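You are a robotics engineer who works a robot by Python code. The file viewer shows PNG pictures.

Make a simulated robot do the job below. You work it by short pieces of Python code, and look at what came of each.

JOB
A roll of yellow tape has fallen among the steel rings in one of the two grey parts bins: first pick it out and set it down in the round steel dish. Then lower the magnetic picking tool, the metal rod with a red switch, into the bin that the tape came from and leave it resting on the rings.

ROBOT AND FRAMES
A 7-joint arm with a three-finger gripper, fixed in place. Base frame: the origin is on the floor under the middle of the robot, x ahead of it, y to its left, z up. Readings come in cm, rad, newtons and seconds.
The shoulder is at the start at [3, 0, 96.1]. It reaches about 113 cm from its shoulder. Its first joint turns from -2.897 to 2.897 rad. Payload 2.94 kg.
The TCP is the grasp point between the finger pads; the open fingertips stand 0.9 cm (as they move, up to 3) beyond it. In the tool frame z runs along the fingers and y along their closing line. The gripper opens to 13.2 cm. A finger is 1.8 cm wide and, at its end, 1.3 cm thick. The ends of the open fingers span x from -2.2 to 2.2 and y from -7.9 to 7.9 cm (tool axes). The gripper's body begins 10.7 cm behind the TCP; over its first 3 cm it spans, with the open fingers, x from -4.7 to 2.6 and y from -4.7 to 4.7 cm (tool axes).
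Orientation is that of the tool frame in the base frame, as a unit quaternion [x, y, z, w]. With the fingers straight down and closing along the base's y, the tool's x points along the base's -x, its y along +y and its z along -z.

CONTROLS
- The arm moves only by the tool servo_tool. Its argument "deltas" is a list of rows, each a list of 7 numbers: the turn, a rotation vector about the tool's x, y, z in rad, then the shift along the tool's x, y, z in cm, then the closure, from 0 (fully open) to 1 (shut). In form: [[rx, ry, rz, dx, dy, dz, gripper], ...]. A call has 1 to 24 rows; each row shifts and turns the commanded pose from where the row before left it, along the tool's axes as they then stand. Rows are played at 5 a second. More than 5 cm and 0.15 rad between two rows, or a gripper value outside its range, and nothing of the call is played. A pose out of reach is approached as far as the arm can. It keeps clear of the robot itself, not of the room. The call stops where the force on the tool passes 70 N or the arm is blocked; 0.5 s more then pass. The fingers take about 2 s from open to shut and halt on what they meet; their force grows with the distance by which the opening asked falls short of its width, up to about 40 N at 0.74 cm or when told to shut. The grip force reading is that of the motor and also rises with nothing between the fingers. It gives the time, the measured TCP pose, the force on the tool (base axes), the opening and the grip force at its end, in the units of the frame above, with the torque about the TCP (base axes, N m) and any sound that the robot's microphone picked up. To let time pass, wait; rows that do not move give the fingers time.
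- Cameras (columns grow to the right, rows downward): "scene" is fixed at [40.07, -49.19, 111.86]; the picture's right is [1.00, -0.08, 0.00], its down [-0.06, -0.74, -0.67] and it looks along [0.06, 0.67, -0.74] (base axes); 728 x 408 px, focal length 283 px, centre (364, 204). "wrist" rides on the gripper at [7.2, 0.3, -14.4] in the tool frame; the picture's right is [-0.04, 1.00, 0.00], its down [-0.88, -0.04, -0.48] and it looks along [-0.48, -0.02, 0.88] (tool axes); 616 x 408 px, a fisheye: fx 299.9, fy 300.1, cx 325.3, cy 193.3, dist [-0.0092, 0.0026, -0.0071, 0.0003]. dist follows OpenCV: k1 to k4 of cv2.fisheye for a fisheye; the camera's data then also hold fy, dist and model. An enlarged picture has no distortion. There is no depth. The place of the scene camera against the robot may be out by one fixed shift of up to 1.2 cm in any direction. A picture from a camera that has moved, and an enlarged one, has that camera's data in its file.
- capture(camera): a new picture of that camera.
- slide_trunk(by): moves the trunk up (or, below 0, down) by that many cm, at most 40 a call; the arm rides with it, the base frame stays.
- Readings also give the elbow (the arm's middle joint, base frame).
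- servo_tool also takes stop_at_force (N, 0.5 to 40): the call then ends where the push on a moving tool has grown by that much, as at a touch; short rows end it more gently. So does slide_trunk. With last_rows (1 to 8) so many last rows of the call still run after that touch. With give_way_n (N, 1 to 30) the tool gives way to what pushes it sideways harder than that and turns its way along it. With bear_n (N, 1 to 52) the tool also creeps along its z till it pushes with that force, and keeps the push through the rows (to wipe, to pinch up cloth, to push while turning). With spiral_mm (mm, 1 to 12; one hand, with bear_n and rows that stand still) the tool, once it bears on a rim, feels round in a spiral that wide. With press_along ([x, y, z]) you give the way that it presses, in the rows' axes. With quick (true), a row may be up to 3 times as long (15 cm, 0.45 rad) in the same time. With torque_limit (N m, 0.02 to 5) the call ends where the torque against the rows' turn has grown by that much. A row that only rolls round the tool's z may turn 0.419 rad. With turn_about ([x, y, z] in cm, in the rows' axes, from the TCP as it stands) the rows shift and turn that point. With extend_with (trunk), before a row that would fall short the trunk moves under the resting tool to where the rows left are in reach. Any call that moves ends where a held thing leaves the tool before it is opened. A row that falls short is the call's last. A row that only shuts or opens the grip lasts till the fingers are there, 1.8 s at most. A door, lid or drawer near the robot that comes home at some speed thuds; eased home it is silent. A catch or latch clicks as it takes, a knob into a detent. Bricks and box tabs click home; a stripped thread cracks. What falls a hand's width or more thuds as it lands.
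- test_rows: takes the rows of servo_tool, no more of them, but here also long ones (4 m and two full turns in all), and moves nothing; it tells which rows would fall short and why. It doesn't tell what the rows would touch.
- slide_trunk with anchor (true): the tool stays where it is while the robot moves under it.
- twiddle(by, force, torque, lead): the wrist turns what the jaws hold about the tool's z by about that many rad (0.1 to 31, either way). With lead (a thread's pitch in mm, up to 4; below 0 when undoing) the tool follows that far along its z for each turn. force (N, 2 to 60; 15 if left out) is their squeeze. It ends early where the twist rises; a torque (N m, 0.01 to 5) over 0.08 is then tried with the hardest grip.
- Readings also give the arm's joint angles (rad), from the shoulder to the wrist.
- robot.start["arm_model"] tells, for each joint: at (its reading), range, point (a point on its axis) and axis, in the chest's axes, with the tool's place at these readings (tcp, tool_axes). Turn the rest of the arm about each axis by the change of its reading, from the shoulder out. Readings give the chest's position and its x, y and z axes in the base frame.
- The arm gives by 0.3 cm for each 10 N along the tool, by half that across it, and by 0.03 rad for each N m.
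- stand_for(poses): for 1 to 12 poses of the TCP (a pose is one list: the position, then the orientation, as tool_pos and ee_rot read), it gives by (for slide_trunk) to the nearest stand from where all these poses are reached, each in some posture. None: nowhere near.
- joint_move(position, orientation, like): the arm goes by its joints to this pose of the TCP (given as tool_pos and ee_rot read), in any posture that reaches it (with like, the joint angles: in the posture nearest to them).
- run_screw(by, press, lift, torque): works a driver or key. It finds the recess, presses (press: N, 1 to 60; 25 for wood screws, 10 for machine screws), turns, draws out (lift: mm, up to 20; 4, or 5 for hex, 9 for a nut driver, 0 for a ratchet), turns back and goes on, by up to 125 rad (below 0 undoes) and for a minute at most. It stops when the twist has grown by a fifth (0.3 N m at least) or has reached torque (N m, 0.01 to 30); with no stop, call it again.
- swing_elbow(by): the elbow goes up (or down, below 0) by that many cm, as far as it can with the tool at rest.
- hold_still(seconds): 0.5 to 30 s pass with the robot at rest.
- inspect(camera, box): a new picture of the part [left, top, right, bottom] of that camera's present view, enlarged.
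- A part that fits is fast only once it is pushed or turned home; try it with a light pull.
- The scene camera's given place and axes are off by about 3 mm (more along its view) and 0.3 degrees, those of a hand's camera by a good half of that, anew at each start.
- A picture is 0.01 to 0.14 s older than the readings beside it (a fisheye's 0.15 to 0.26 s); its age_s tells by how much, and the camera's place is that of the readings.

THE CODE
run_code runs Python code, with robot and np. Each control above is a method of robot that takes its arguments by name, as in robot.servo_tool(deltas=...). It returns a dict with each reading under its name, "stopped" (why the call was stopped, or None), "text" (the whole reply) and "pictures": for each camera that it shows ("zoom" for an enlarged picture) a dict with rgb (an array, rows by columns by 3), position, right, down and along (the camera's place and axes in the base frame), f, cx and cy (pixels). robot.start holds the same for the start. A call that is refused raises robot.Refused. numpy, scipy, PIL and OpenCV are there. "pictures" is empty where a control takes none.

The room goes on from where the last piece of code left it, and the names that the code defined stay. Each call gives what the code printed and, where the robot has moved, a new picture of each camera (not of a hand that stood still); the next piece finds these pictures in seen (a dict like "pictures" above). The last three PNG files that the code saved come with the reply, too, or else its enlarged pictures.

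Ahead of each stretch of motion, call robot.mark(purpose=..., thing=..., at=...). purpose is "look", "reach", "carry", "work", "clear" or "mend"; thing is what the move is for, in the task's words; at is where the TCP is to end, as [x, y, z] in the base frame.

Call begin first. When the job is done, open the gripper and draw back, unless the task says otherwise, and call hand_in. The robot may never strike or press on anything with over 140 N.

Request:
begin()

```text
The code runs in /workdir/runs/start0.
clock: 0.0
tool_pos: [64.69, -9.11, 75.54]
ee_rot: [0.0, 1.0, 0.0, 0.0]
ft_force: [-0.2, -0.6, -0.6]
moment: [-0.01, 0.01, -0.06]
gripper_width: 13.21
grip_force: 0.1
joint angles: [0.148, 0.49, 0.307, 1.546, 0.0, 0.794, -0.148]
elbow: [32.11, -4.52, 128.39]
trunk travel left (down, up): [-2.5, 51.5]
chest position: [0.55, 0.09, 95.97]
chest axes: [[1.0, -0.0004, -0.0053], [0.0004, 1.0, -0.0002], [0.0053, 0.0002, 1.0]]
at 0 s; pictures: scene, wrist
```

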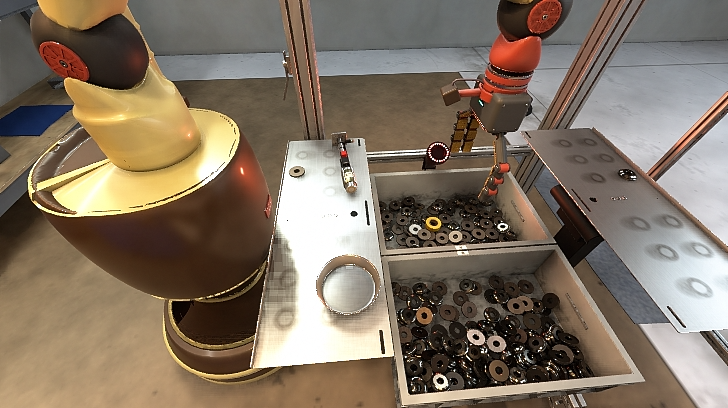

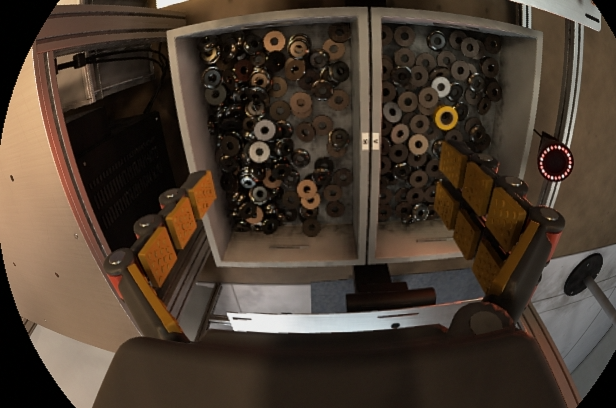

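```python
import numpy as np, cv2
from PIL import Image
print(robot.start.keys())
for k,v in robot.start['pictures'].items():
    print(k,{a:b for a,b in v.items() if a!='rgb'})
print(robot.start['arm_model'])
Z={}
def zoom(name,cam,box):
    r=robot.inspect(camera=cam,box=box)
    p=r['pictures']['zoom']; Z[name]=p
    Image.fromarray(p['rgb']).save(name+'.png')
    print(name,p['rgb'].shape,{a:b for a,b in p.items() if a!='rgb'})
    return p
zoom('s_rod','scene',[300,120,400,210])
zoom('s_tape','scene',[375,165,545,265])
zoom('w_tape','wrist',[400,70,500,170])
```

```text
dict_keys(['stopped', 'text', 'clock', 'tool_pos', 'ee_rot', 'ft_force', 'moment', 'gripper_width', 'grip_force', 'joint angles', 'elbow', 'trunk travel left (down, up)', 'chest position', 'chest axes', 'pictures', 'arm_model'])
scene {'position': array([ 40.07, -49.19, 111.86]), 'right': array([ 0.9966, -0.0825,  0.    ]), 'down': array([-0.0609, -0.7361, -0.6741]), 'along': array([ 0.0556,  0.6718, -0.7386]), 'f': 283.3, 'cx': 364.0, 'cy': 204.0, 'age_s': 0.049}
wrist {'position': array([57.49, -8.79, 89.81]), 'right': array([ 4.40e-02,  9.99e-01, -8.00e-04]), 'down': array([ 0.8793, -0.0384,  0.4749]), 'along': array([ 0.4743, -0.0215, -0.8801]), 'f': 299.9, 'cx': 325.3, 'cy': 193.3, 'fy': 300.1, 'dist': array([-0.0092,  0.0026, -0.0071,  0.0003]), 'model': 'fisheye', 'age_s': 0.23}
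{'at': [0.14818, 0.49079, 0.30665, 1.54584, 0.0007, 0.79412, -0.14835], 'range': [[-2.86234, 2.86234], [-1.46608, 2.05949], [-0.45379, 1.65806], [0.03491, 2.56563], [-2.86234, 2.86234], [-2.00713, 2.00713], [-3.00197, 3.00197]], 'point': [[2.58, -0.02, -17.68], [2.49, -0.02, 0.12], [12.8, -1.58, 19.9], [31.43, -4.38, 32.64], [43.69, -6.2, 26.46], [63.68, -9.17, 6.98], [63.75, -9.16, -0.02]], 'axis': [[0.0053, 0.0002, -1.0], [0.1477, 0.989, 0.001], [0.1477, 0.989, 0.001], [0.1477, 0.989, 0.001], [0.7121, -0.1056, -0.6941], [0.1482, 0.989, 0.0015], [0.0096, 0.0001, -1.0]], 'slides': [False, False, False, False, False, False, False], 'tcp': [63.94, -9.16, -19.82], 'tool_axes': [[-1.0, 0.0004, -0.0096], [0.0004, 1.0, 0.0001], [0.0096, 0.0001, -1.0]]}
s_rod (408, 728, 3) {'position': array([ 40.07, -49.19, 111.86]), 'right': array([ 0.9966, -0.0825,  0.    ]), 'down': array([-0.0609, -0.7361, -0.6741]), 'along': array([ 0.0556,  0.6718, -0.7386]), 'f': 1284.1, 'cx': 427.5, 'cy': 380.8, 'age_s': 0.049}
s_tape (408, 728, 3) {'position': array([ 40.07, -49.19, 111.86]), 'right': array([ 0.9966, -0.0825,  0.    ]), 'down': array([-0.0609, -0.7361, -0.6741]), 'along': array([ 0.0556,  0.6718, -0.7386]), 'f': 1155.7, 'cx': -27.7, 'cy': 159.1, 'age_s': 0.049}
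w_tape (616, 616, 3) {'position': array([57.49, -8.79, 89.81]), 'right': array([ 4.40e-02,  9.99e-01, -8.00e-04]), 'down': array([ 0.8793, -0.0384,  0.4749]), 'along': array([ 0.4743, -0.0215, -0.8801]), 'f': 1350.5, 'cx': -344.7, 'cy': 700.3, 'age_s': 0.23}
at 0 s; pictures: s_rod.png, s_tape.png, w_tape.png
```

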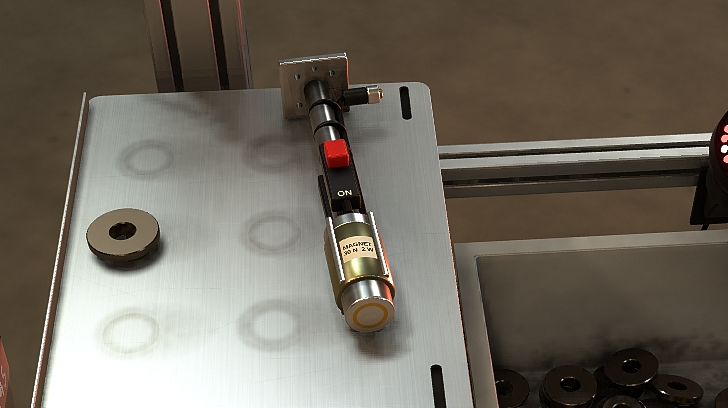

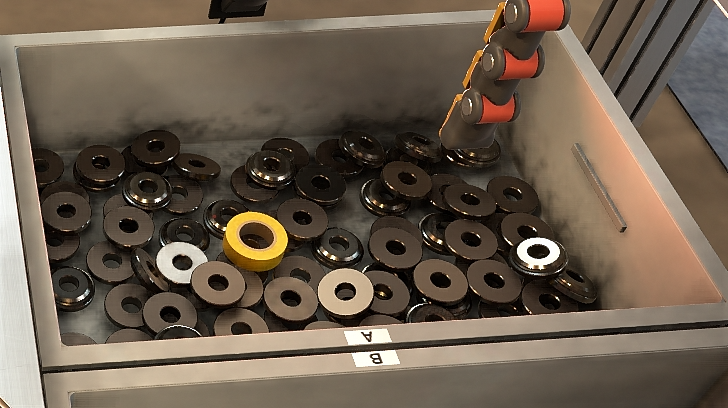

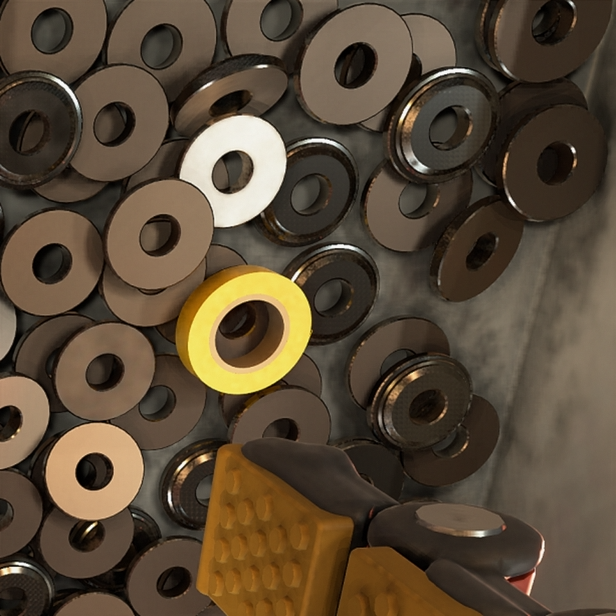

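```python
S0=robot.start['pictures']['scene']; W0=robot.start['pictures']['wrist']
Image.fromarray(W0['rgb']).resize((1848,1224),Image.LANCZOS).save('w0.png')
Image.fromarray(S0['rgb']).resize((1820,1020),Image.LANCZOS).save('s0.png')
zoom('s_tape2','scene',[403,207,463,241])
```

```text
s_tape2 (408, 728, 3) {'position': array([ 40.07, -49.19, 111.86]), 'right': array([ 0.9966, -0.0825,  0.    ]), 'down': array([-0.0609, -0.7361, -0.6741]), 'along': array([ 0.0556,  0.6718, -0.7386]), 'f': 3399.0, 'cx': -464.0, 'cy': -36.0, 'age_s': 0.049}
at 0 s; pictures: w0.png, s0.png, s_tape2.png
```

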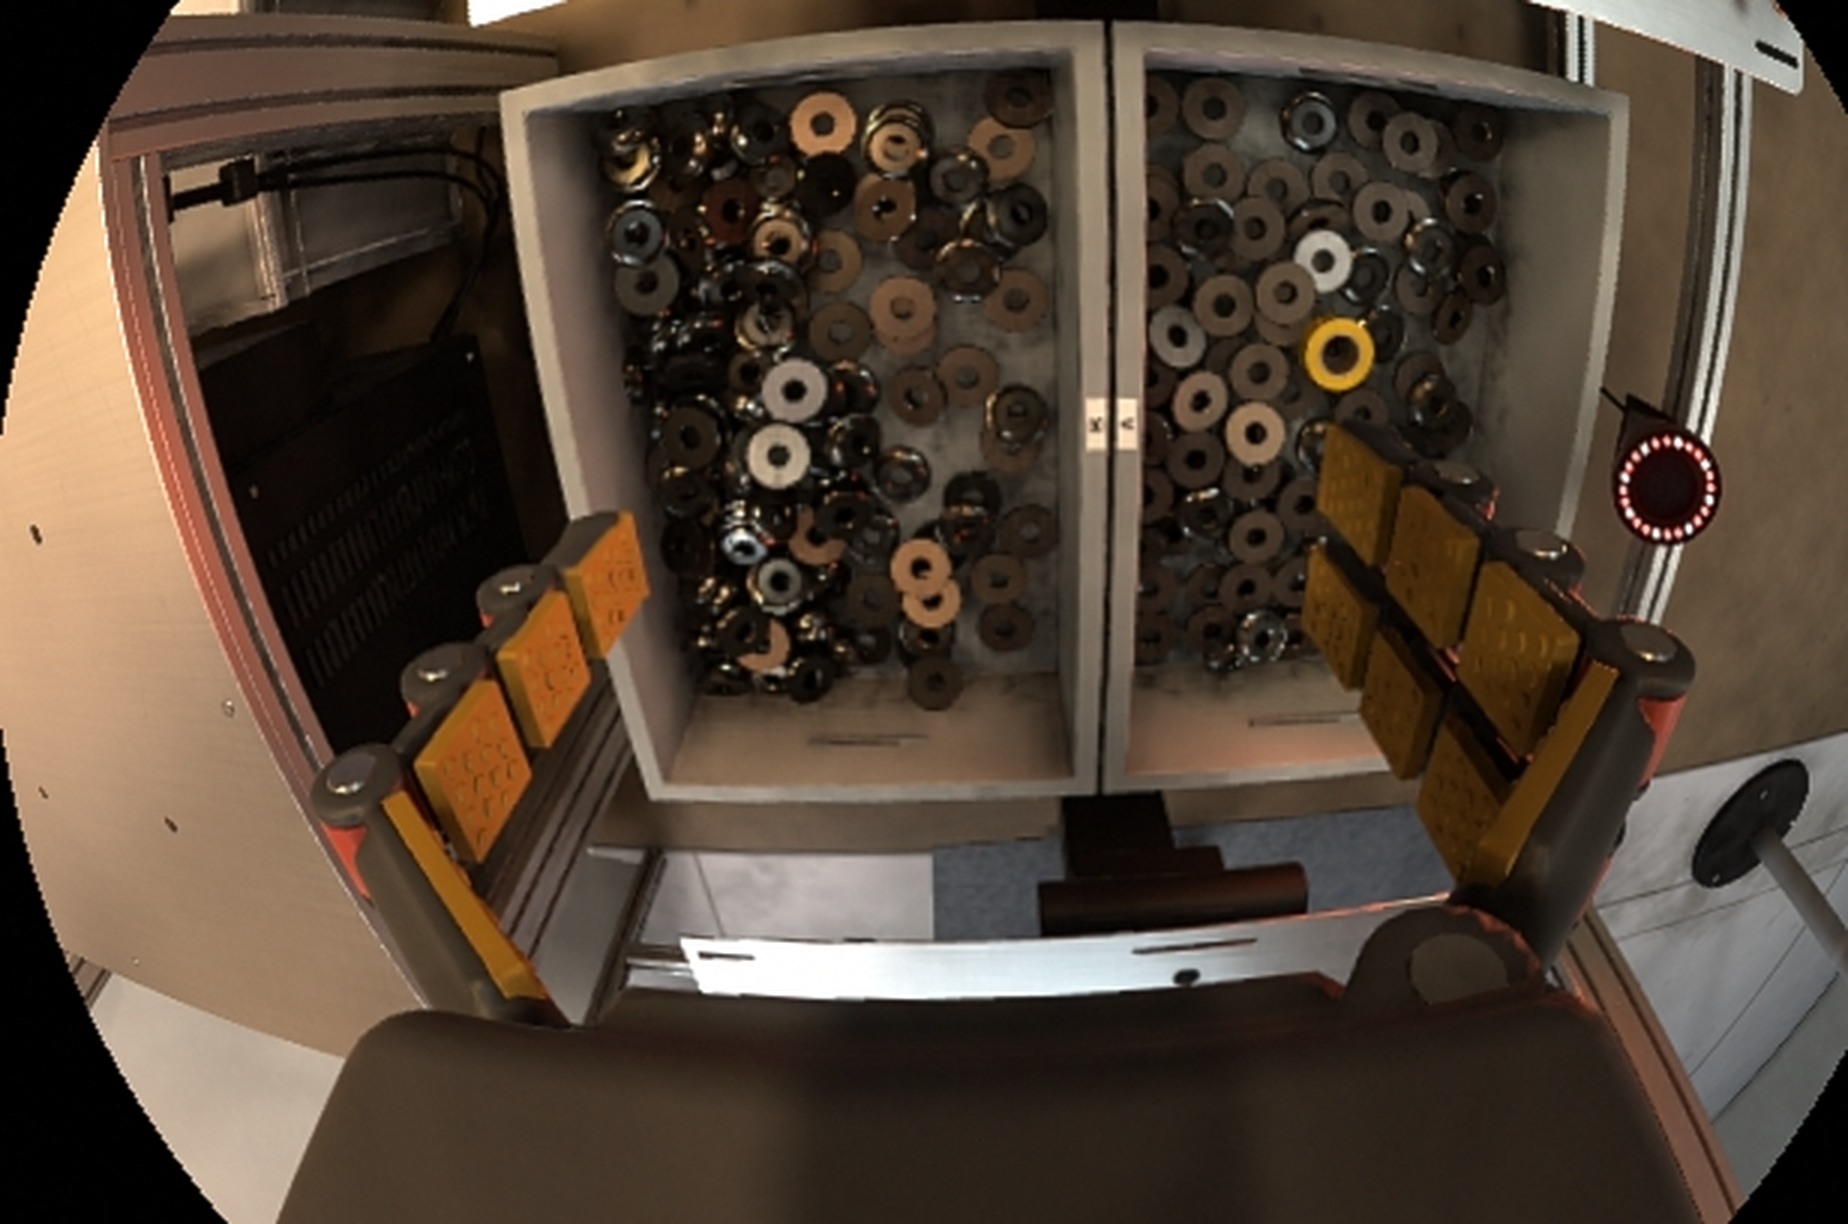

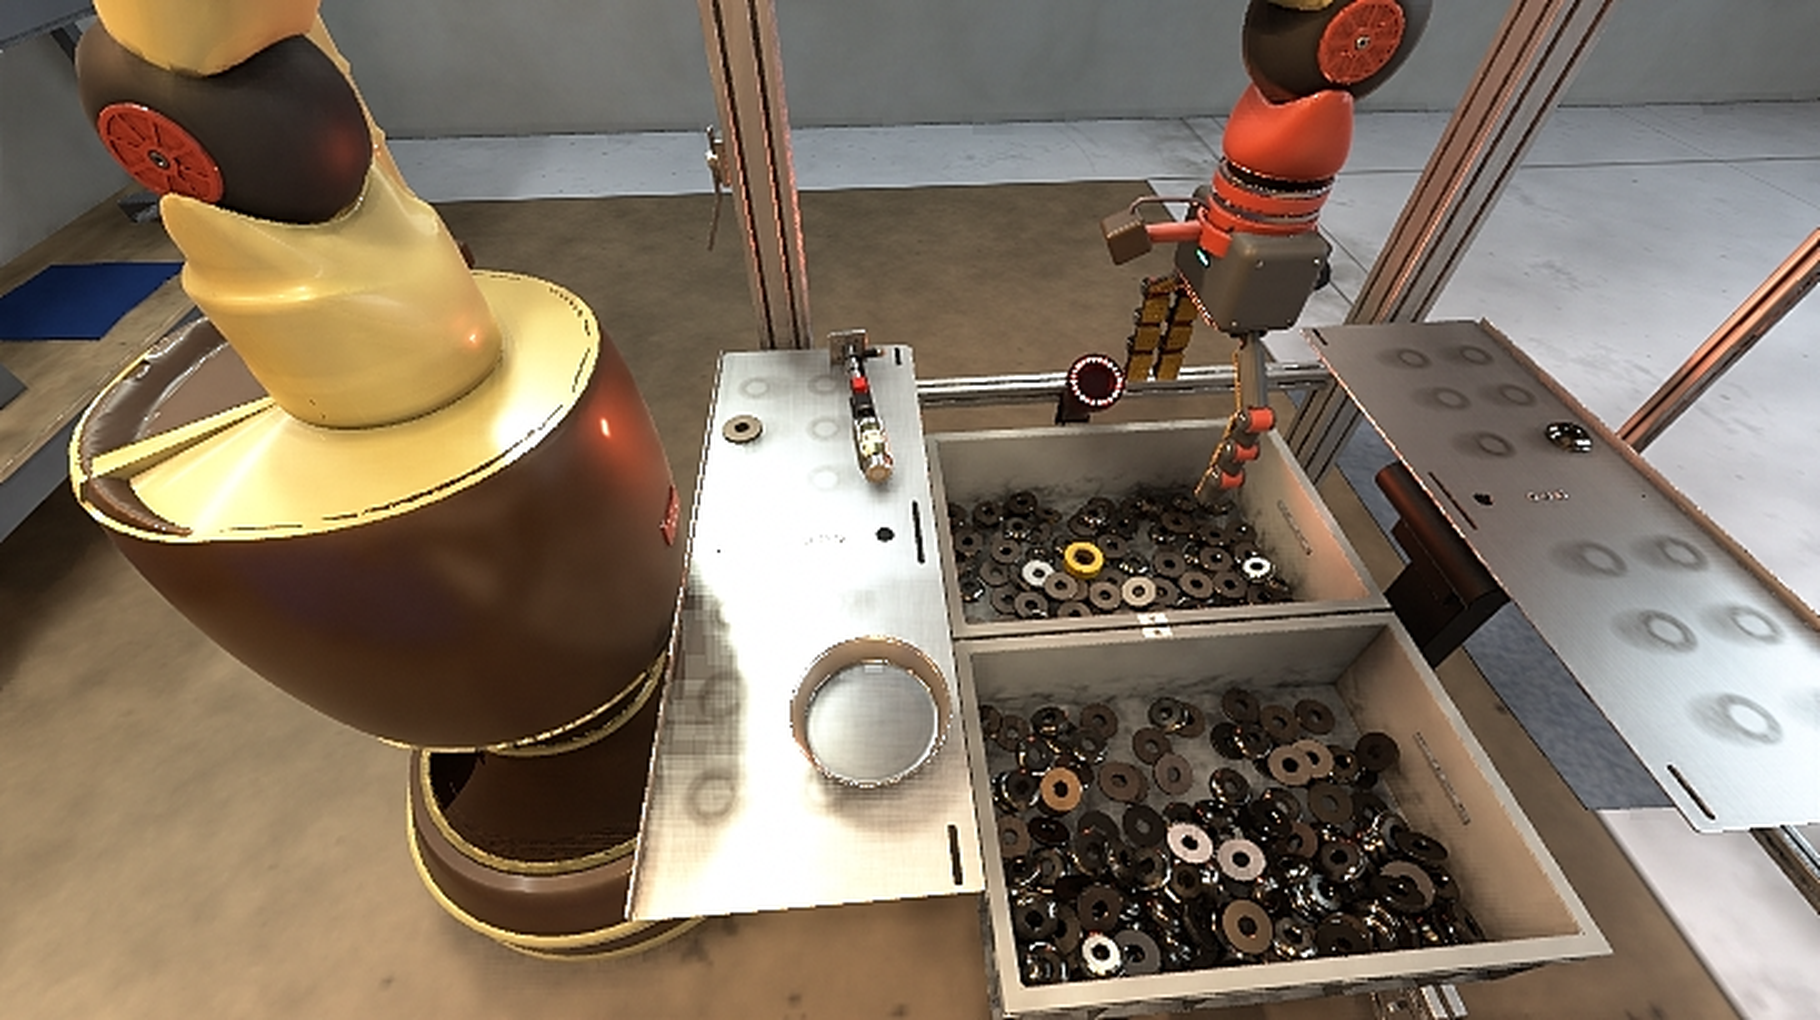

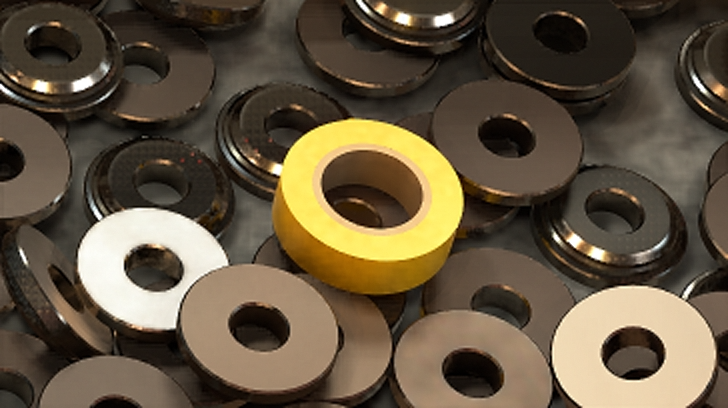

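```python
from scipy.spatial.transform import Rotation as R
from scipy.optimize import least_squares
def ray(p,u,v):
    if p.get('model')=='fisheye':
        K=np.array([[p['f'],0,p['cx']],[0,p['fy'],p['cy']],[0,0,1]])
        xd=(u-p['cx'])/p['f']; yd=(v-p['cy'])/p['fy']; rd=np.hypot(xd,yd)
        th=rd; k=p['dist']
        for _ in range(20):
            th=rd/(1+k[0]*th**2+k[1]*th**4+k[2]*th**6+k[3]*th**8)
        d=np.array([xd/rd*np.sin(th),yd/rd*np.sin(th),np.cos(th)])
    else:
        d=np.array([(u-p['cx'])/p['f'],(v-p['cy'])/p['f'],1.])
    w=d[0]*np.array(p['right'])+d[1]*np.array(p['down'])+d[2]*np.array(p['along'])
    return np.array(p['position'],float),w/np.linalg.norm(w)
def proj(p,X):
    X=np.atleast_2d(X)-np.array(p['position'])
    M=np.linalg.inv(np.array([p['right'],p['down'],p['along']]).T)
    c=X@M.T
    if p.get('model')=='fisheye':
        r=np.hypot(c[:,0],c[:,1]); th=np.arctan2(r,c[:,2]); k=p['dist']
        rd=th*(1+k[0]*th**2+k[1]*th**4+k[2]*th**6+k[3]*th**8)
        return np.c_[p['cx']+p['f']*rd*c[:,0]/r,p['cy']+p['fy']*rd*c[:,1]/r]
    return np.c_[p['cx']+p['f']*c[:,0]/c[:,2],p['cy']+p['f']*c[:,1]/c[:,2]]
def tri(*rays):
    A=np.zeros((3,3));b=np.zeros(3)
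    for o,d in rays:
        P=np.eye(3)-np.outer(d,d);A+=P;b+=P@o
    X=np.linalg.solve(A,b)
    return X.round(2),[round(float(np.linalg.norm(np.cross(X-o,d))),2) for o,d in rays]
def onz(r,z):
    o,d=r; return (o+d*(z-o[2])/d[2]).round(2)
print('tape',tri(ray(Z['s_tape2'],372,189),ray(Z['w_tape'],250,334)))
print('white ring',tri(ray(Z['s_tape2'],153,267),ray(Z['w_tape'],233,171)))
print('ring2',tri(ray(Z['s_tape2'],260,325),ray(Z['w_tape'],160,235)))
print('ring3',tri(ray(Z['s_tape2'],633,353),ray(Z['w_tape'],94,470)))
sp=lambda u,v:ray(S0,u/2.5,v/2.5); wp=lambda u,v:ray(W0,u/3,v/3)
print('binB far near corner',tri(sp(1612,952),wp(651,799)))
print('binB near near corner',tri(sp(1003,1013),wp(500,95)))
print('binA near far corner',tri(sp(926,436),wp(1628,97)))
print('label',tri(sp(1155,626),wp(1111,424)))
print('ringlight',tri(sp(1096,381),wp(1666,488)))
print('shelf corner slot',tri(sp(898,356),wp(1777,53)))
print('shelf far',tri(sp(1483,498),wp(1187,976)))
zoom('w_shelf','wrist',[500,0,616,60])
zoom('s_dish','scene',[300,245,400,325])
zoom('w_shelf2','wrist',[140,0,240,50])
```

```text
tape (array([74.55, 20.33, 21.45]), [0.24, 0.24])
white ring (array([67.04, 19.07, 19.5 ]), [0.27, 0.27])
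ring2 (array([69.65, 15.39, 20.91]), [0.25, 0.25])
ring3 (array([81.67, 13.52, 20.64]), [0.18, 0.18])
binB far near corner (array([108.99, -40.25,  32.74]), [0.23, 0.23])
binB near near corner (array([ 49.86, -40.29,  32.16]), [0.44, 0.44])
binA near far corner (array([50.24, 39.62, 32.21]), [0.19, 0.19])
label (array([76.54, -0.61, 32.94]), [0.17, 0.17])
ringlight (array([78.25, 41.35, 40.69]), [0.25, 0.25])
shelf corner slot (array([45.83, 41.09, 47.34]), [0.33, 0.33])
shelf far (array([116.01,   5.16,  47.87]), [0.0, 0.0])
w_shelf (616, 616, 3) {'position': array([57.49, -8.79, 89.81]), 'right': array([ 4.40e-02,  9.99e-01, -8.00e-04]), 'down': array([ 0.8793, -0.0384,  0.4749]), 'along': array([ 0.4743, -0.0215, -0.8801]), 'f': 386.2, 'cx': -212.4, 'cy': 828.1, 'age_s': 0.23}
s_dish (408, 728, 3) {'position': array([ 40.07, -49.19, 111.86]), 'right': array([ 0.9966, -0.0825,  0.    ]), 'down': array([-0.0609, -0.7361, -0.6741]), 'along': array([ 0.0556,  0.6718, -0.7386]), 'f': 1444.6, 'cx': 435.4, 'cy': -209.1, 'age_s': 0.049}
w_shelf2 (616, 616, 3) {'position': array([57.49, -8.79, 89.81]), 'right': array([ 4.40e-02,  9.99e-01, -8.00e-04]), 'down': array([ 0.8793, -0.0384,  0.4749]), 'along': array([ 0.4743, -0.0215, -0.8801]), 'f': 1109.2, 'cx': 969.6, 'cy': 1110.2, 'age_s': 0.23}
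at 0 s; pictures: w_shelf.png, s_dish.png, w_shelf2.png
```

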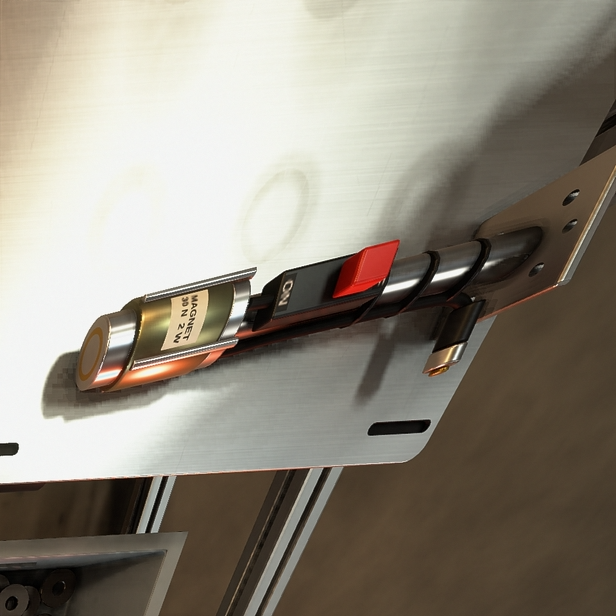

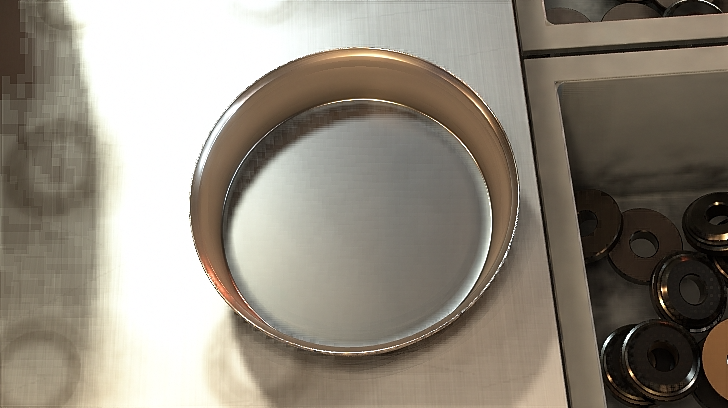

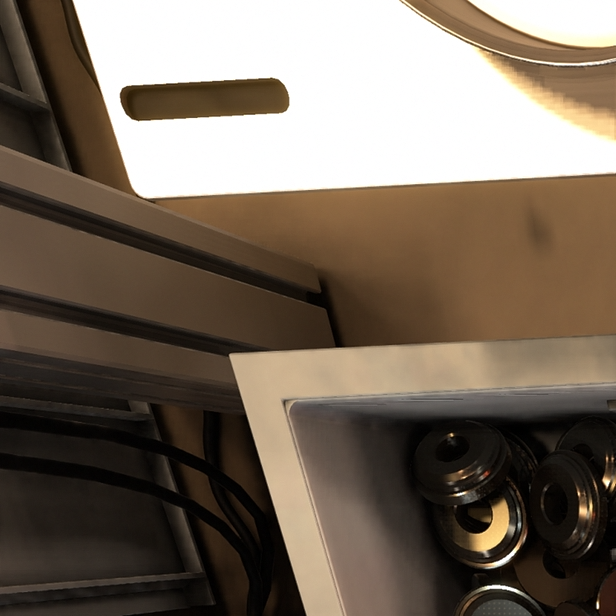

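```python
A=Z['s_rod'];B=Z['w_shelf']
print('tip face',tri(ray(A,369,315),ray(B,92,353)))
print('label',tri(ray(A,357,250),ray(B,190,319)))
print('ON',tri(ray(A,345,194),ray(B,288,293)))
print('switch top',tri(ray(A,336,148),ray(B,378,262)))
print('conn end',tri(ray(A,381,95),ray(B,436,372)))
print('slot',tri(ray(A,405,102),ray(B,399,428)))
print('plate corner TR',tri(ray(A,346,56),ray(B,562,284)))
print('slot2',tri(sp(956,855),ray(Z['w_shelf2'],205,99)))
zoom('s_rod2','scene',[320,128,375,165])
zoom('s_rod3','scene',[322,160,377,197])
zoom('w_rod','wrist',[530,0,616,20])
```

```text
tip face (array([41.41, 13.95, 49.25]), [0.26, 0.26])
label (array([40.81, 19.09, 50.78]), [0.17, 0.17])
ON (array([40.2 , 24.52, 51.42]), [0.2, 0.2])
switch top (array([39.75, 28.23, 52.74]), [0.25, 0.25])
conn end (array([43.65, 39.04, 49.61]), [0.29, 0.29])
slot (array([45.81, 41.75, 46.83]), [0.33, 0.33])
plate corner TR (array([40.94, 40.96, 52.23]), [0.26, 0.26])
slot2 (array([ 45.72, -30.62,  47.24]), [0.18, 0.18])
s_rod2 (408, 728, 3) {'position': array([ 40.07, -49.19, 111.86]), 'right': array([ 0.9966, -0.0825,  0.    ]), 'down': array([-0.0609, -0.7361, -0.6741]), 'along': array([ 0.0556,  0.6718, -0.7386]), 'f': 3123.4, 'cx': 545.9, 'cy': 838.1, 'age_s': 0.049}
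s_rod3 (408, 728, 3) {'position': array([ 40.07, -49.19, 111.86]), 'right': array([ 0.9966, -0.0825,  0.    ]), 'down': array([-0.0609, -0.7361, -0.6741]), 'along': array([ 0.0556,  0.6718, -0.7386]), 'f': 3123.4, 'cx': 523.9, 'cy': 485.2, 'age_s': 0.049}
w_rod (616, 616, 3) {'position': array([57.49, -8.79, 89.81]), 'right': array([ 4.40e-02,  9.99e-01, -8.00e-04]), 'down': array([ 0.8793, -0.0384,  0.4749]), 'along': array([ 0.4743, -0.0215, -0.8801]), 'f': 464.4, 'cx': -380.0, 'cy': 995.7, 'age_s': 0.23}
at 0 s; pictures: s_rod2.png, s_rod3.png, w_rod.png
```

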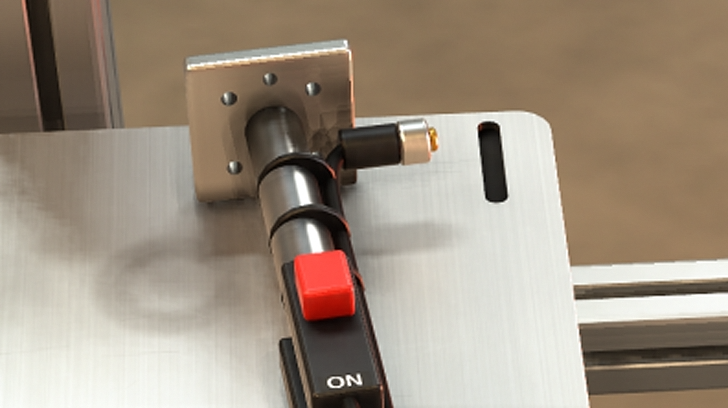

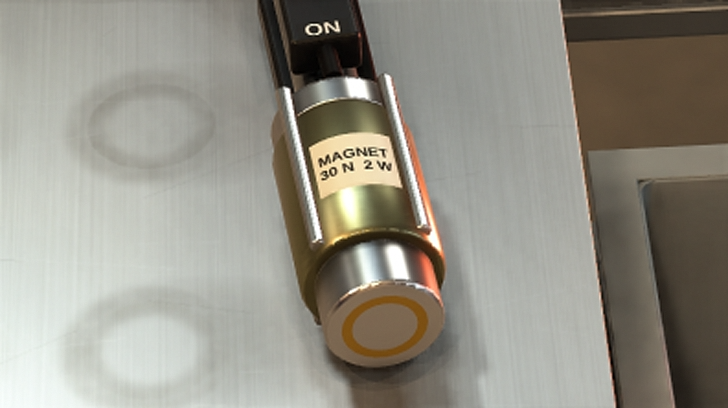

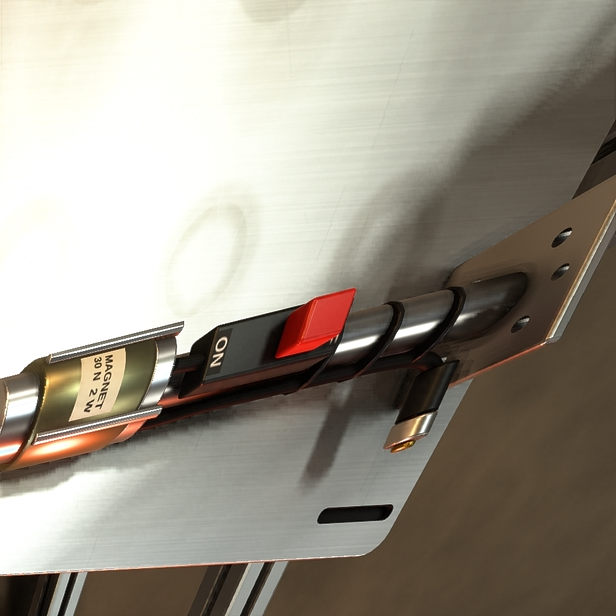

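```python
zoom('w_tape2','wrist',[421,92,472,143])
def yellow(p):
    hsv=cv2.cvtColor(p['rgb'],cv2.COLOR_RGB2HSV)
    m=((hsv[...,0]>17)&(hsv[...,0]<35)&(hsv[...,1]>130)&(hsv[...,2]>110)).astype(np.uint8)
    m=cv2.morphologyEx(m,cv2.MORPH_OPEN,np.ones((3,3)))
    cs,h=cv2.findContours(m,cv2.RETR_CCOMP,cv2.CHAIN_APPROX_NONE)
    return m,cs,h
for n in ['s_tape2','w_tape2']:
    m,cs,h=yellow(Z[n]); im=Z[n]['rgb'].copy()
    for i,c in enumerate(cs):
        if cv2.contourArea(c)>500:
            print(n,i,h[0][i],cv2.contourArea(c),cv2.fitEllipse(c)); cv2.drawContours(im,[c],-1,(255,0,0),1)
    Image.fromarray(im).save(n+'_c.png')
```

```text
w_tape2 (616, 616, 3) {'position': array([57.49, -8.79, 89.81]), 'right': array([ 4.40e-02,  9.99e-01, -8.00e-04]), 'down': array([ 0.8793, -0.0384,  0.4749]), 'along': array([ 0.4743, -0.0215, -0.8801]), 'f': 2297.9, 'cx': -717.8, 'cy': 952.6, 'age_s': 0.23}
s_tape2 0 [-1 -1  1 -1] 25494.0 ((367.57098388671875, 205.05230712890625), (170.56871032714844, 190.94198608398438), 110.1888656616211)
s_tape2 25 [-1 24 -1  0] 8637.0 ((371.5585632324219, 189.3170928955078), (89.8574447631836, 122.44648742675781), 106.3843002319336)
w_tape2 2 [-1  1  3 -1] 37896.0 ((283.9466247558594, 323.7412109375), (204.3805694580078, 236.76861572265625), 62.62436294555664)
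w_tape2 4 [ 5  3 -1  2] 14367.0 ((292.90631103515625, 329.0295104980469), (121.70099639892578, 150.37664794921875), 46.152076721191406)
at 0 s; pictures: w_tape2.png, s_tape2_c.png, w_tape2_c.png
```

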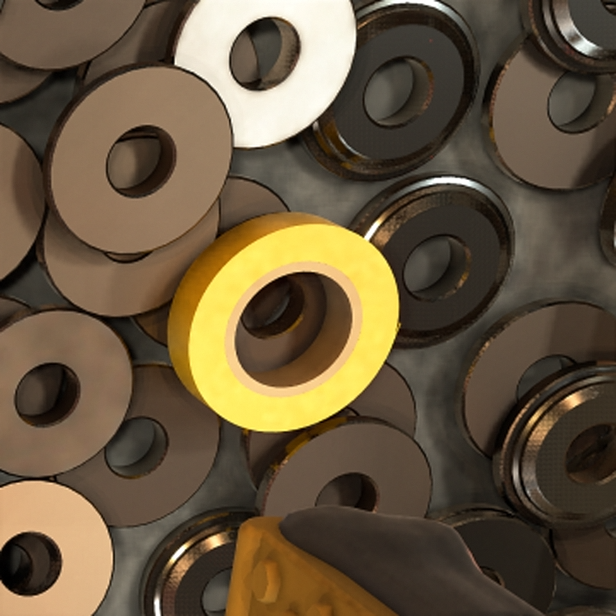

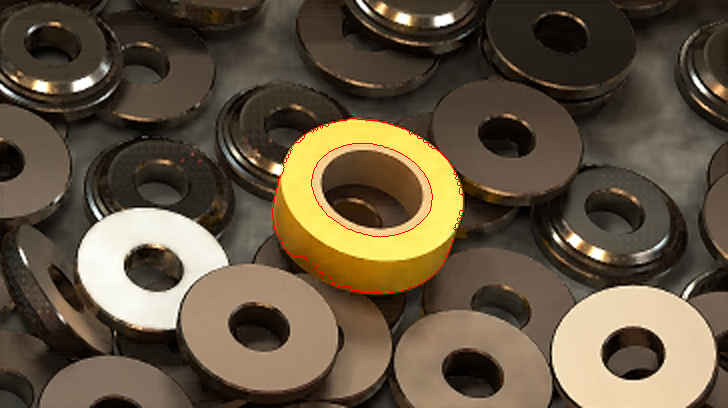

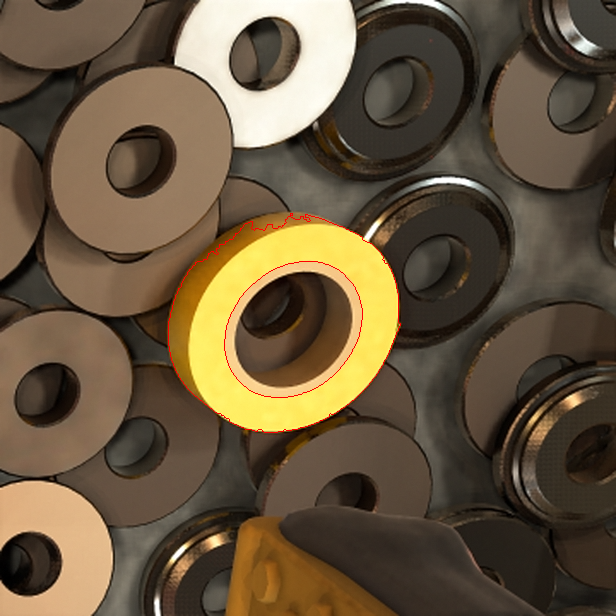

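```python
def inner(p):
    m,cs,h=yellow(p)
    c=max([c for i,c in enumerate(cs) if h[0][i][3]>=0],key=cv2.contourArea)
    return c[:,0,:].astype(float)
def fitcircle(views,c0,r0,shift=True):
    rs=[[ray(p,*q) for q in pts[::4]] for p,pts in views]
    def res(x):
        c=x[:3]; n=np.array([x[3],x[4],1]);n/=np.linalg.norm(n); out=[]
        for i,rr in enumerate(rs):
            for o,d in rr:
                if i==0 and shift: o=o+x[6:9]
                t=((c-o)@n)/(d@n); out.append(np.linalg.norm(o+t*d-c)-x[5])
        return np.r_[out,0.02*x[6:9]]
    s=least_squares(res,np.r_[c0,0,0,r0,0,0,0]); return s.x.round(3),np.std(s.fun)
print(fitcircle([(Z['s_tape2'],inner(Z['s_tape2'])),(Z['w_tape2'],inner(Z['w_tape2']))],[74.5,20.3,21.5],2))
A=Z['s_tape2'];B=Z['w_tape2']
for n,a,b in [('ring -x-y',(260,325),(141,161)),('ring +x',(507,134),(347,497)),('ring +y',(293,127),(434,268)),('ring -x+y',(163,182),(398,92)),('ring -y+x low',(502,302),(136,446)),('ring -y',(473,372),(47,395))]:
    print(n,tri(ray(A,*a),ray(B,*b)))
# dish
D=Z['s_dish']
rim=[(191,215),(200,165),(230,108),(290,62),(360,47),(430,63),(490,108),(519,180),(513,240),(470,305),(410,345),(350,355),(290,343),(235,310),(202,262)]
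bot=[(224,220),(240,165),(290,118),(360,99),(430,118),(475,160),(492,215),(475,285),(420,335),(350,347),(280,325),(240,285)]
for nm,pts,z in [('rim',rim,51.3),('bot',bot,47.5)]:
    P=np.array([onz(ray(D,*q),z) for q in pts])
    s=least_squares(lambda x:np.hypot(P[:,0]-x[0],P[:,1]-x[1])-x[2],[38,-15,7]);print(nm,s.x,np.std(s.fun))
print('post base',onz(sp(760,348),47.2),onz(sp(810,346),47.2))
print('shelf corners',[onz(sp(*q),47.2) for q in [(722,350),(912,345),(983,890),(630,920)]])
print('binA corners',[onz(sp(*q),32.5) for q in [(926,436),(1272,420),(1388,608),(953,637)]])
print(robot.stand_for(poses=[[74.5,20.3,22,0,1,0,0],[38,-15,51,0,1,0,0],[40,22,51,0,1,0,0],[76,20,24,0,1,0,0]]))
```

```text
(array([ 7.4980e+01,  2.0536e+01,  2.0703e+01,  5.0000e-03,  6.0000e-03,
        2.0110e+00,  8.1900e-01,  4.1600e-01, -1.1180e+00]), np.float64(0.011287050818700095))
ring -x-y (array([69.65, 15.4 , 20.9 ]), [0.25, 0.25])
ring +x (array([80.19, 23.26, 20.31]), [0.14, 0.14])
ring +y (array([73.56, 25.51, 18.58]), [0.28, 0.28])
ring -x+y (array([68.49, 23.61, 18.31]), [0.26, 0.26])
ring -y+x low (array([78.56, 16.94, 19.18]), [0.21, 0.21])
ring -y (array([76.66, 13.84, 19.66]), [0.25, 0.25])
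rim [ 39.03509084 -18.19146866   7.44450009] 0.05483026166402007
bot [ 39.0132214  -17.62334877   6.33531604] 0.07558619284603527
post base [24.41 45.7  47.2 ] [32.19 45.6  47.2 ]
shelf corners [array([18.54, 45.65, 47.2 ]), array([48.14, 44.54, 47.2 ]), array([ 47.45, -33.42,  47.2 ]), array([ 18.67, -33.25,  47.2 ])]
binA corners [array([50.1 , 39.51, 32.5 ]), array([109.68,  38.71,  32.5 ]), array([108.74,  -0.13,  32.5 ]), array([49.78,  0.19, 32.5 ])]
{'stopped': None, 'text': 'by: None', 'by': None, 'pictures': {}}
at 0 s; pictures: scene, wrist
```

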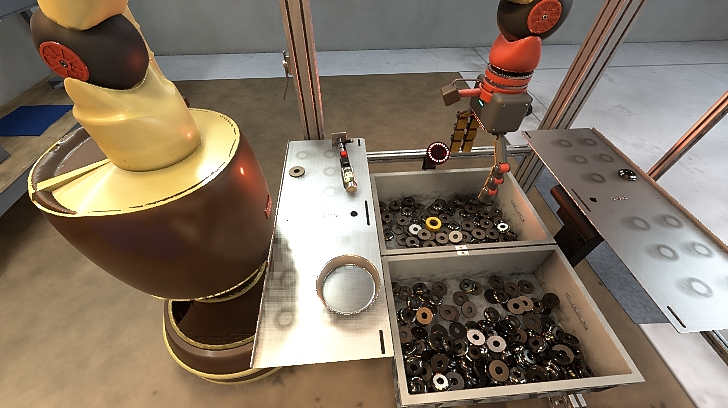

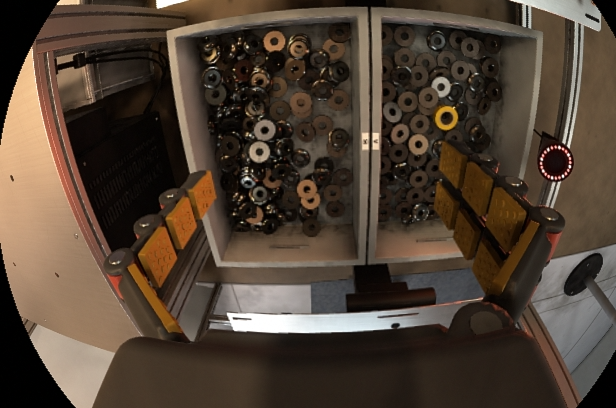

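```python
def Rdown(yaw=0,tilt=0,az=0):
    # fingers down; yaw about base z (deg); then leaned so fingers point toward azimuth az by tilt
    R0=R.from_quat([0,1,0,0]); ax=np.array([np.sin(np.radians(az)),-np.cos(np.radians(az)),0])
    return R.from_rotvec(ax*np.radians(tilt))*R.from_euler('z',yaw,degrees=True)*R0
print(Rdown(0,20,0).as_matrix().round(2))
for p in [[74.5,20.3,22],[38,-15,51],[40,22,51],[76,20,24],[65,20,24]]:
    for t in [0,10,20,30]:
        az=np.degrees(np.arctan2(p[1],p[0]))
        print(p,t,robot.stand_for(poses=[list(p)+list(Rdown(0,t,az).as_quat())])['text'])
```

```text
[[-0.94  0.    0.34]
 [ 0.    1.    0.  ]
 [-0.34  0.   -0.94]]
[74.5, 20.3, 22] 0 by: None
[74.5, 20.3, 22] 10 by: None
[74.5, 20.3, 22] 20 by: 0.0
[74.5, 20.3, 22] 30 by: 0.0
[38, -15, 51] 0 by: 0.0
[38, -15, 51] 10 by: 0.0
[38, -15, 51] 20 by: 0.0
[38, -15, 51] 30 by: 0.0
[40, 22, 51] 0 by: 0.0
[40, 22, 51] 10 by: 0.0
[40, 22, 51] 20 by: 0.0
[40, 22, 51] 30 by: 0.0
[76, 20, 24] 0 by: None
[76, 20, 24] 10 by: None
[76, 20, 24] 20 by: 0.0
[76, 20, 24] 30 by: 0.0
[65, 20, 24] 0 by: 0.0
[65, 20, 24] 10 by: 0.0
[65, 20, 24] 20 by: 0.0
[65, 20, 24] 30 by: 0.0
at 0 s; pictures: scene, wrist
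```

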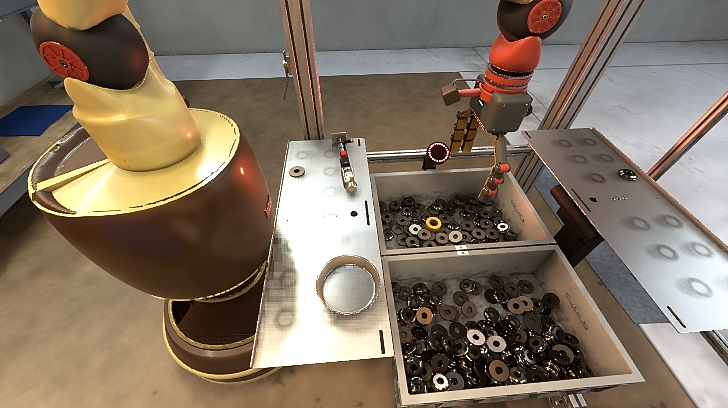

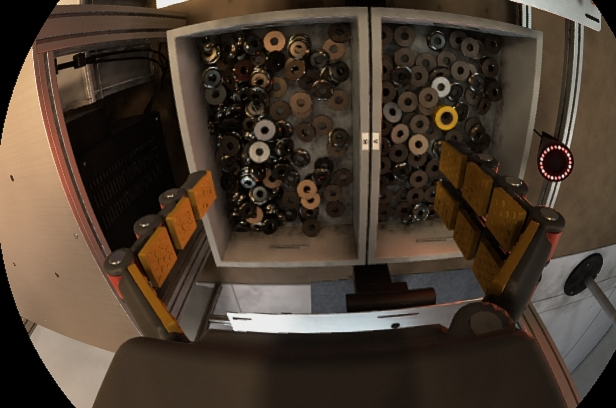

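```python
AM=robot.start['arm_model']
def fk(q,st):
    C=np.array(st['chest axes']).T; c0=np.array(st['chest position'])
    Rm=np.eye(3); t=np.zeros(3); pts=[]
    for i in range(7):
        p=np.array(AM['point'][i]); a=np.array(AM['axis'][i]); a=a/np.linalg.norm(a)
        pts.append(C@(Rm@p+t)+c0)
        Ri=R.from_rotvec(a*(q[i]-AM['at'][i])).as_matrix()
        t=Rm@(p-Ri@p)+t; Rm=Rm@Ri
    tcp=C@(Rm@np.array(AM['tcp'])+t)+c0
    return tcp,C@Rm@np.array(AM['tool_axes']).T,np.array(pts)
st=robot.start
print(fk(st['joint angles'],st))
def rows_to(p0,R0,p1,R1,g,n=1):
    rows=[];pp,Rp=np.array(p0,float),R0
    dv=(R0.inv()*R1).as_rotvec()
    for i in range(1,n+1):
        p=np.array(p0)+(np.array(p1)-p0)*i/n; Rn=R0*R.from_rotvec(dv*i/n)
        rows.append([float(x) for x in np.r_[(Rp.inv()*Rn).as_rotvec(),Rp.inv().apply(p-pp),g]]); pp,Rp=p,Rn
    return rows
p0=np.array(st['tool_pos']);R0=R.from_quat(st['ee_rot'])
for z in [22.5,21.5]:
  for t in [0,5,8,10,12,14,16,18]:
    r=robot.test_rows(deltas=rows_to(p0,R0,[74.5,20.3,z],Rdown(15,t,15),0.3,12))
    print(z,t,r['text'][:420].replace('\n',' | '))
```

```text
(array([64.3777914 , -9.10125542, 75.8387164 ]), array([[-1.00004949e+00,  4.82264311e-04,  4.62171717e-03],
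       [ 4.77215098e-04,  9.99999853e-01, -6.56043531e-04],
       [-4.62199045e-03, -6.55525523e-04, -1.00004926e+00]]), array([[ 3.03628800e+00,  6.54320000e-02,  7.82763300e+01],
       [ 3.04062736e+00,  6.90287814e-02,  9.60768070e+01],
       [ 1.34397029e+01, -1.48695920e+00,  1.15810789e+02],
       [ 3.21311065e+01, -4.28767492e+00,  1.28460927e+02],
       [ 4.43596818e+01, -6.11187278e+00,  1.22219775e+02],
       [ 6.42512120e+01, -9.09099420e+00,  1.02640056e+02],
       [ 6.42863616e+01, -9.08628576e+00,  9.56396898e+01]]))
22.5 0 would fall short: row 12 (row 12: joint 2 at its end (1 is at the shoulder); short by 1.6 cm and 0.0 rad; no clear posture reaches the last pose from here; it does with the tool turned by [0.14, -0.506, 0.0] rad about the base axes; with extend_with the robot looks for a place from which the rows are in reach)
22.5 5 every row is in reach
22.5 8 every row is in reach
22.5 10 every row is in reach
22.5 12 every row is in reach
22.5 14 every row is in reach
22.5 16 every row is in reach
22.5 18 every row is in reach
21.5 0 would fall short: row 12 (row 12: joint 2 at its end (1 is at the shoulder); short by 2.4 cm and 0.017 rad; no clear posture reaches the last pose from here; it does with the tool turned by [0.14, -0.506, 0.0] rad about the base axes; with extend_with the robot looks for a place from which the rows are in reach)
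21.5 5 every row is in reach
21.5 8 every row is in reach
21.5 10 every row is in reach
21.5 12 every row is in reach
21.5 14 every row is in reach
21.5 16 every row is in reach
21.5 18 every row is in reach
at 0 s; pictures: scene, wrist
```

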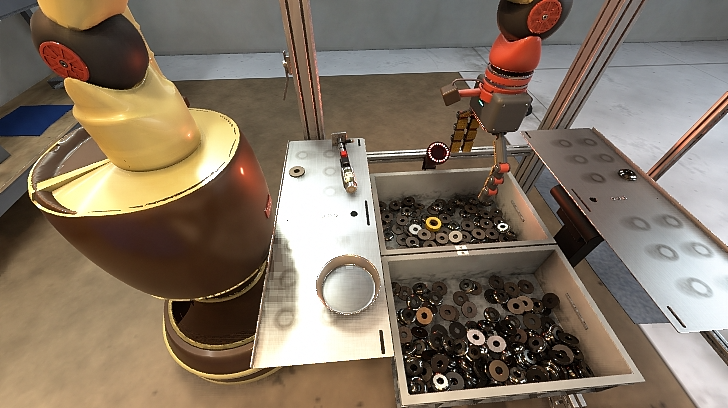

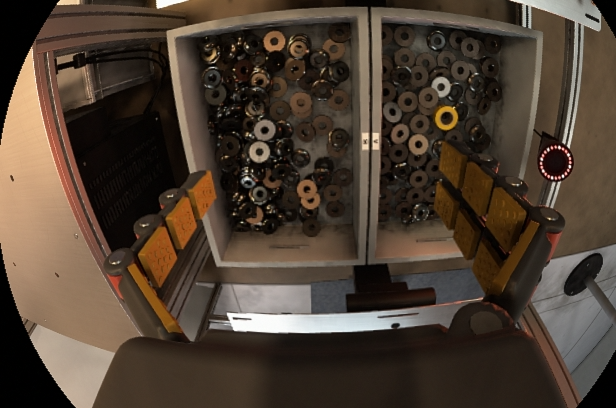

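```python
from scipy.interpolate import CubicSpline, PchipInterpolator
from scipy.spatial.transform import Slerp
last=robot.start
def pose(): return np.array(last['tool_pos'],float),R.from_quat(last['ee_rot'])
def plan(way,R1,g0,g1,n,rspan=(0,1),gspan=(0,1),start=None):
    p0,R0=start if start is not None else pose()
    W=np.array([p0]+[np.array(w,float) for w in way])
    d=np.r_[0,np.cumsum(np.linalg.norm(np.diff(W,axis=0),axis=1))]
    f=PchipInterpolator(d/d[-1],W,axis=0)
    uu=np.linspace(0,1,400); P=f(uu); s=np.r_[0,np.cumsum(np.linalg.norm(np.diff(P,axis=0),axis=1))]; s/=s[-1]
    t=(np.arange(n)+0.5)/n; v=np.minimum(1,np.minimum(t,1-t)/0.22+0.12); e=np.cumsum(v)/v.sum()
    dv=(R0.inv()*R1).as_rotvec(); rows=[];poses=[];pp,Rp=p0,R0
    for ei in e:
        p=f(np.interp(ei,s,uu)); a=np.clip((ei-rspan[0])/(rspan[1]-rspan[0]),0,1); Rn=R0*R.from_rotvec(dv*a)
        g=g0+(g1-g0)*np.clip((ei-gspan[0])/(gspan[1]-gspan[0]),0,1)
        rows.append([float(x) for x in np.r_[(Rp.inv()*Rn).as_rotvec(),Rp.inv().apply(p-pp),g]]); poses.append((p,Rn)); pp,Rp=p,Rn
    a=np.array(rows); print('max step',np.linalg.norm(a[:,3:6],axis=1).max().round(2),np.linalg.norm(a[:,:3],axis=1).max().round(3))
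    return rows,poses
def go(rows,**k):
    global last
    last=robot.servo_tool(deltas=rows,**k); print(last['text']); return last
RT=Rdown(18,8,18)
zT=RT.apply([0,0,1])
pre=np.array([74.7,20.4,22.5])-zT*11
print(pre)
rows,ps=plan([[70.5,13.5,49],pre],RT,0,0.33,16,rspan=(0,0.85),gspan=(0,0.8))
print(robot.test_rows(deltas=rows)['text'])
robot.mark(purpose='reach',thing='roll of yellow tape',at=[float(x) for x in pre])
go(rows)
```

```text
[73.24402367 19.92692461 33.39294876]
max step 3.97 0.03
every row is in reach
clock: 4.4
tool_pos: [73.01, 19.87, 33.43]
ee_rot: [-0.157, 0.985, 0.01, 0.068]
ft_force: [0.1, -0.5, -0.4]
moment: [0.0, 0.07, -0.02]
gripper_width: 8.88
grip_force: 0.1
joint angles: [-0.274, 1.367, 0.335, 0.887, 0.012, 0.408, -0.052]
elbow: [44.77, 11.5, 93.44]
joints allow a turn about the tool's z of: [2.967, -2.967]
trunk travel left (down, up): [-2.5, 51.5]
chest position: [0.65, 0.18, 96.09]
chest axes: [[1.0, 0.0, -0.0064], [0.0, 1.0, -0.0026], [0.0064, 0.0026, 1.0]]
at 4 s; pictures: scene, wrist
```

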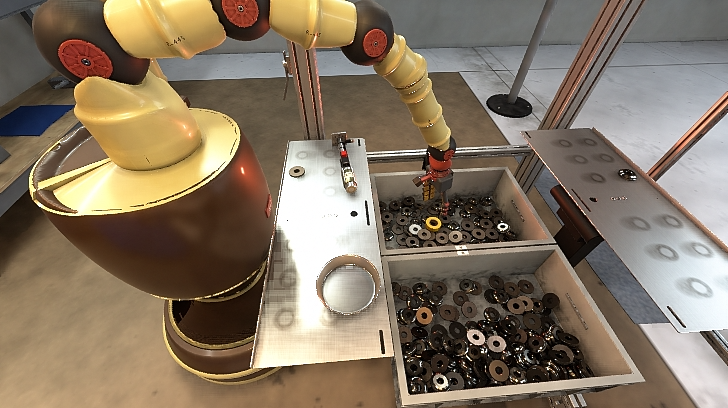

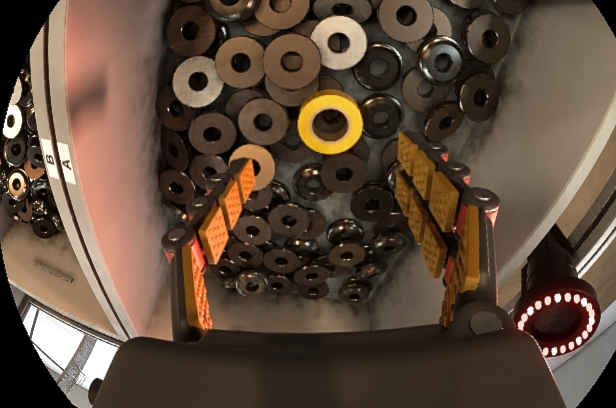

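```python
W1=seen['wrist'];S1=seen['scene']
zoom('w_tape3','wrist',[280,72,380,172])
print(fitcircle([(Z['s_tape2'],inner(Z['s_tape2'])),(Z['w_tape2'],inner(Z['w_tape2'])),(Z['w_tape3'],inner(Z['w_tape3']))],[74.5,20.3,21.5],2))
zoom('w_fing','wrist',[210,60,450,300])
zoom('s_fing','scene',[395,165,485,235])
```

```text
w_tape3 (616, 616, 3) {'position': array([64.28, 17.35, 46.85]), 'right': array([-0.2698,  0.9629,  0.003 ]), 'down': array([0.7758, 0.2155, 0.5931]), 'along': array([ 0.5704,  0.1623, -0.8051]), 'f': 1698.0, 'cx': 278.6, 'cy': 736.5, 'age_s': 0.228}
(array([ 7.5380e+01,  2.1044e+01,  1.9718e+01, -3.9000e-02, -1.0000e-03,
        2.0530e+00,  1.4100e-01, -1.2730e+00,  7.5000e-01]), np.float64(0.0860915900365713))
w_fing (616, 616, 3) {'position': array([64.28, 17.35, 46.85]), 'right': array([-0.2698,  0.9629,  0.003 ]), 'down': array([0.7758, 0.2155, 0.5931]), 'along': array([ 0.5704,  0.1623, -0.8051]), 'f': 672.9, 'cx': 294.2, 'cy': 346.0, 'age_s': 0.228}
s_fing (408, 728, 3) {'position': array([ 40.07, -49.19, 111.86]), 'right': array([ 0.9966, -0.0825,  0.    ]), 'down': array([-0.0609, -0.7361, -0.6741]), 'along': array([ 0.0556,  0.6718, -0.7386]), 'f': 1651.0, 'cx': -79.0, 'cy': 227.3, 'age_s': 0.047}
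at 4 s; pictures: w_tape3.png, w_fing.png, s_fing.png
```

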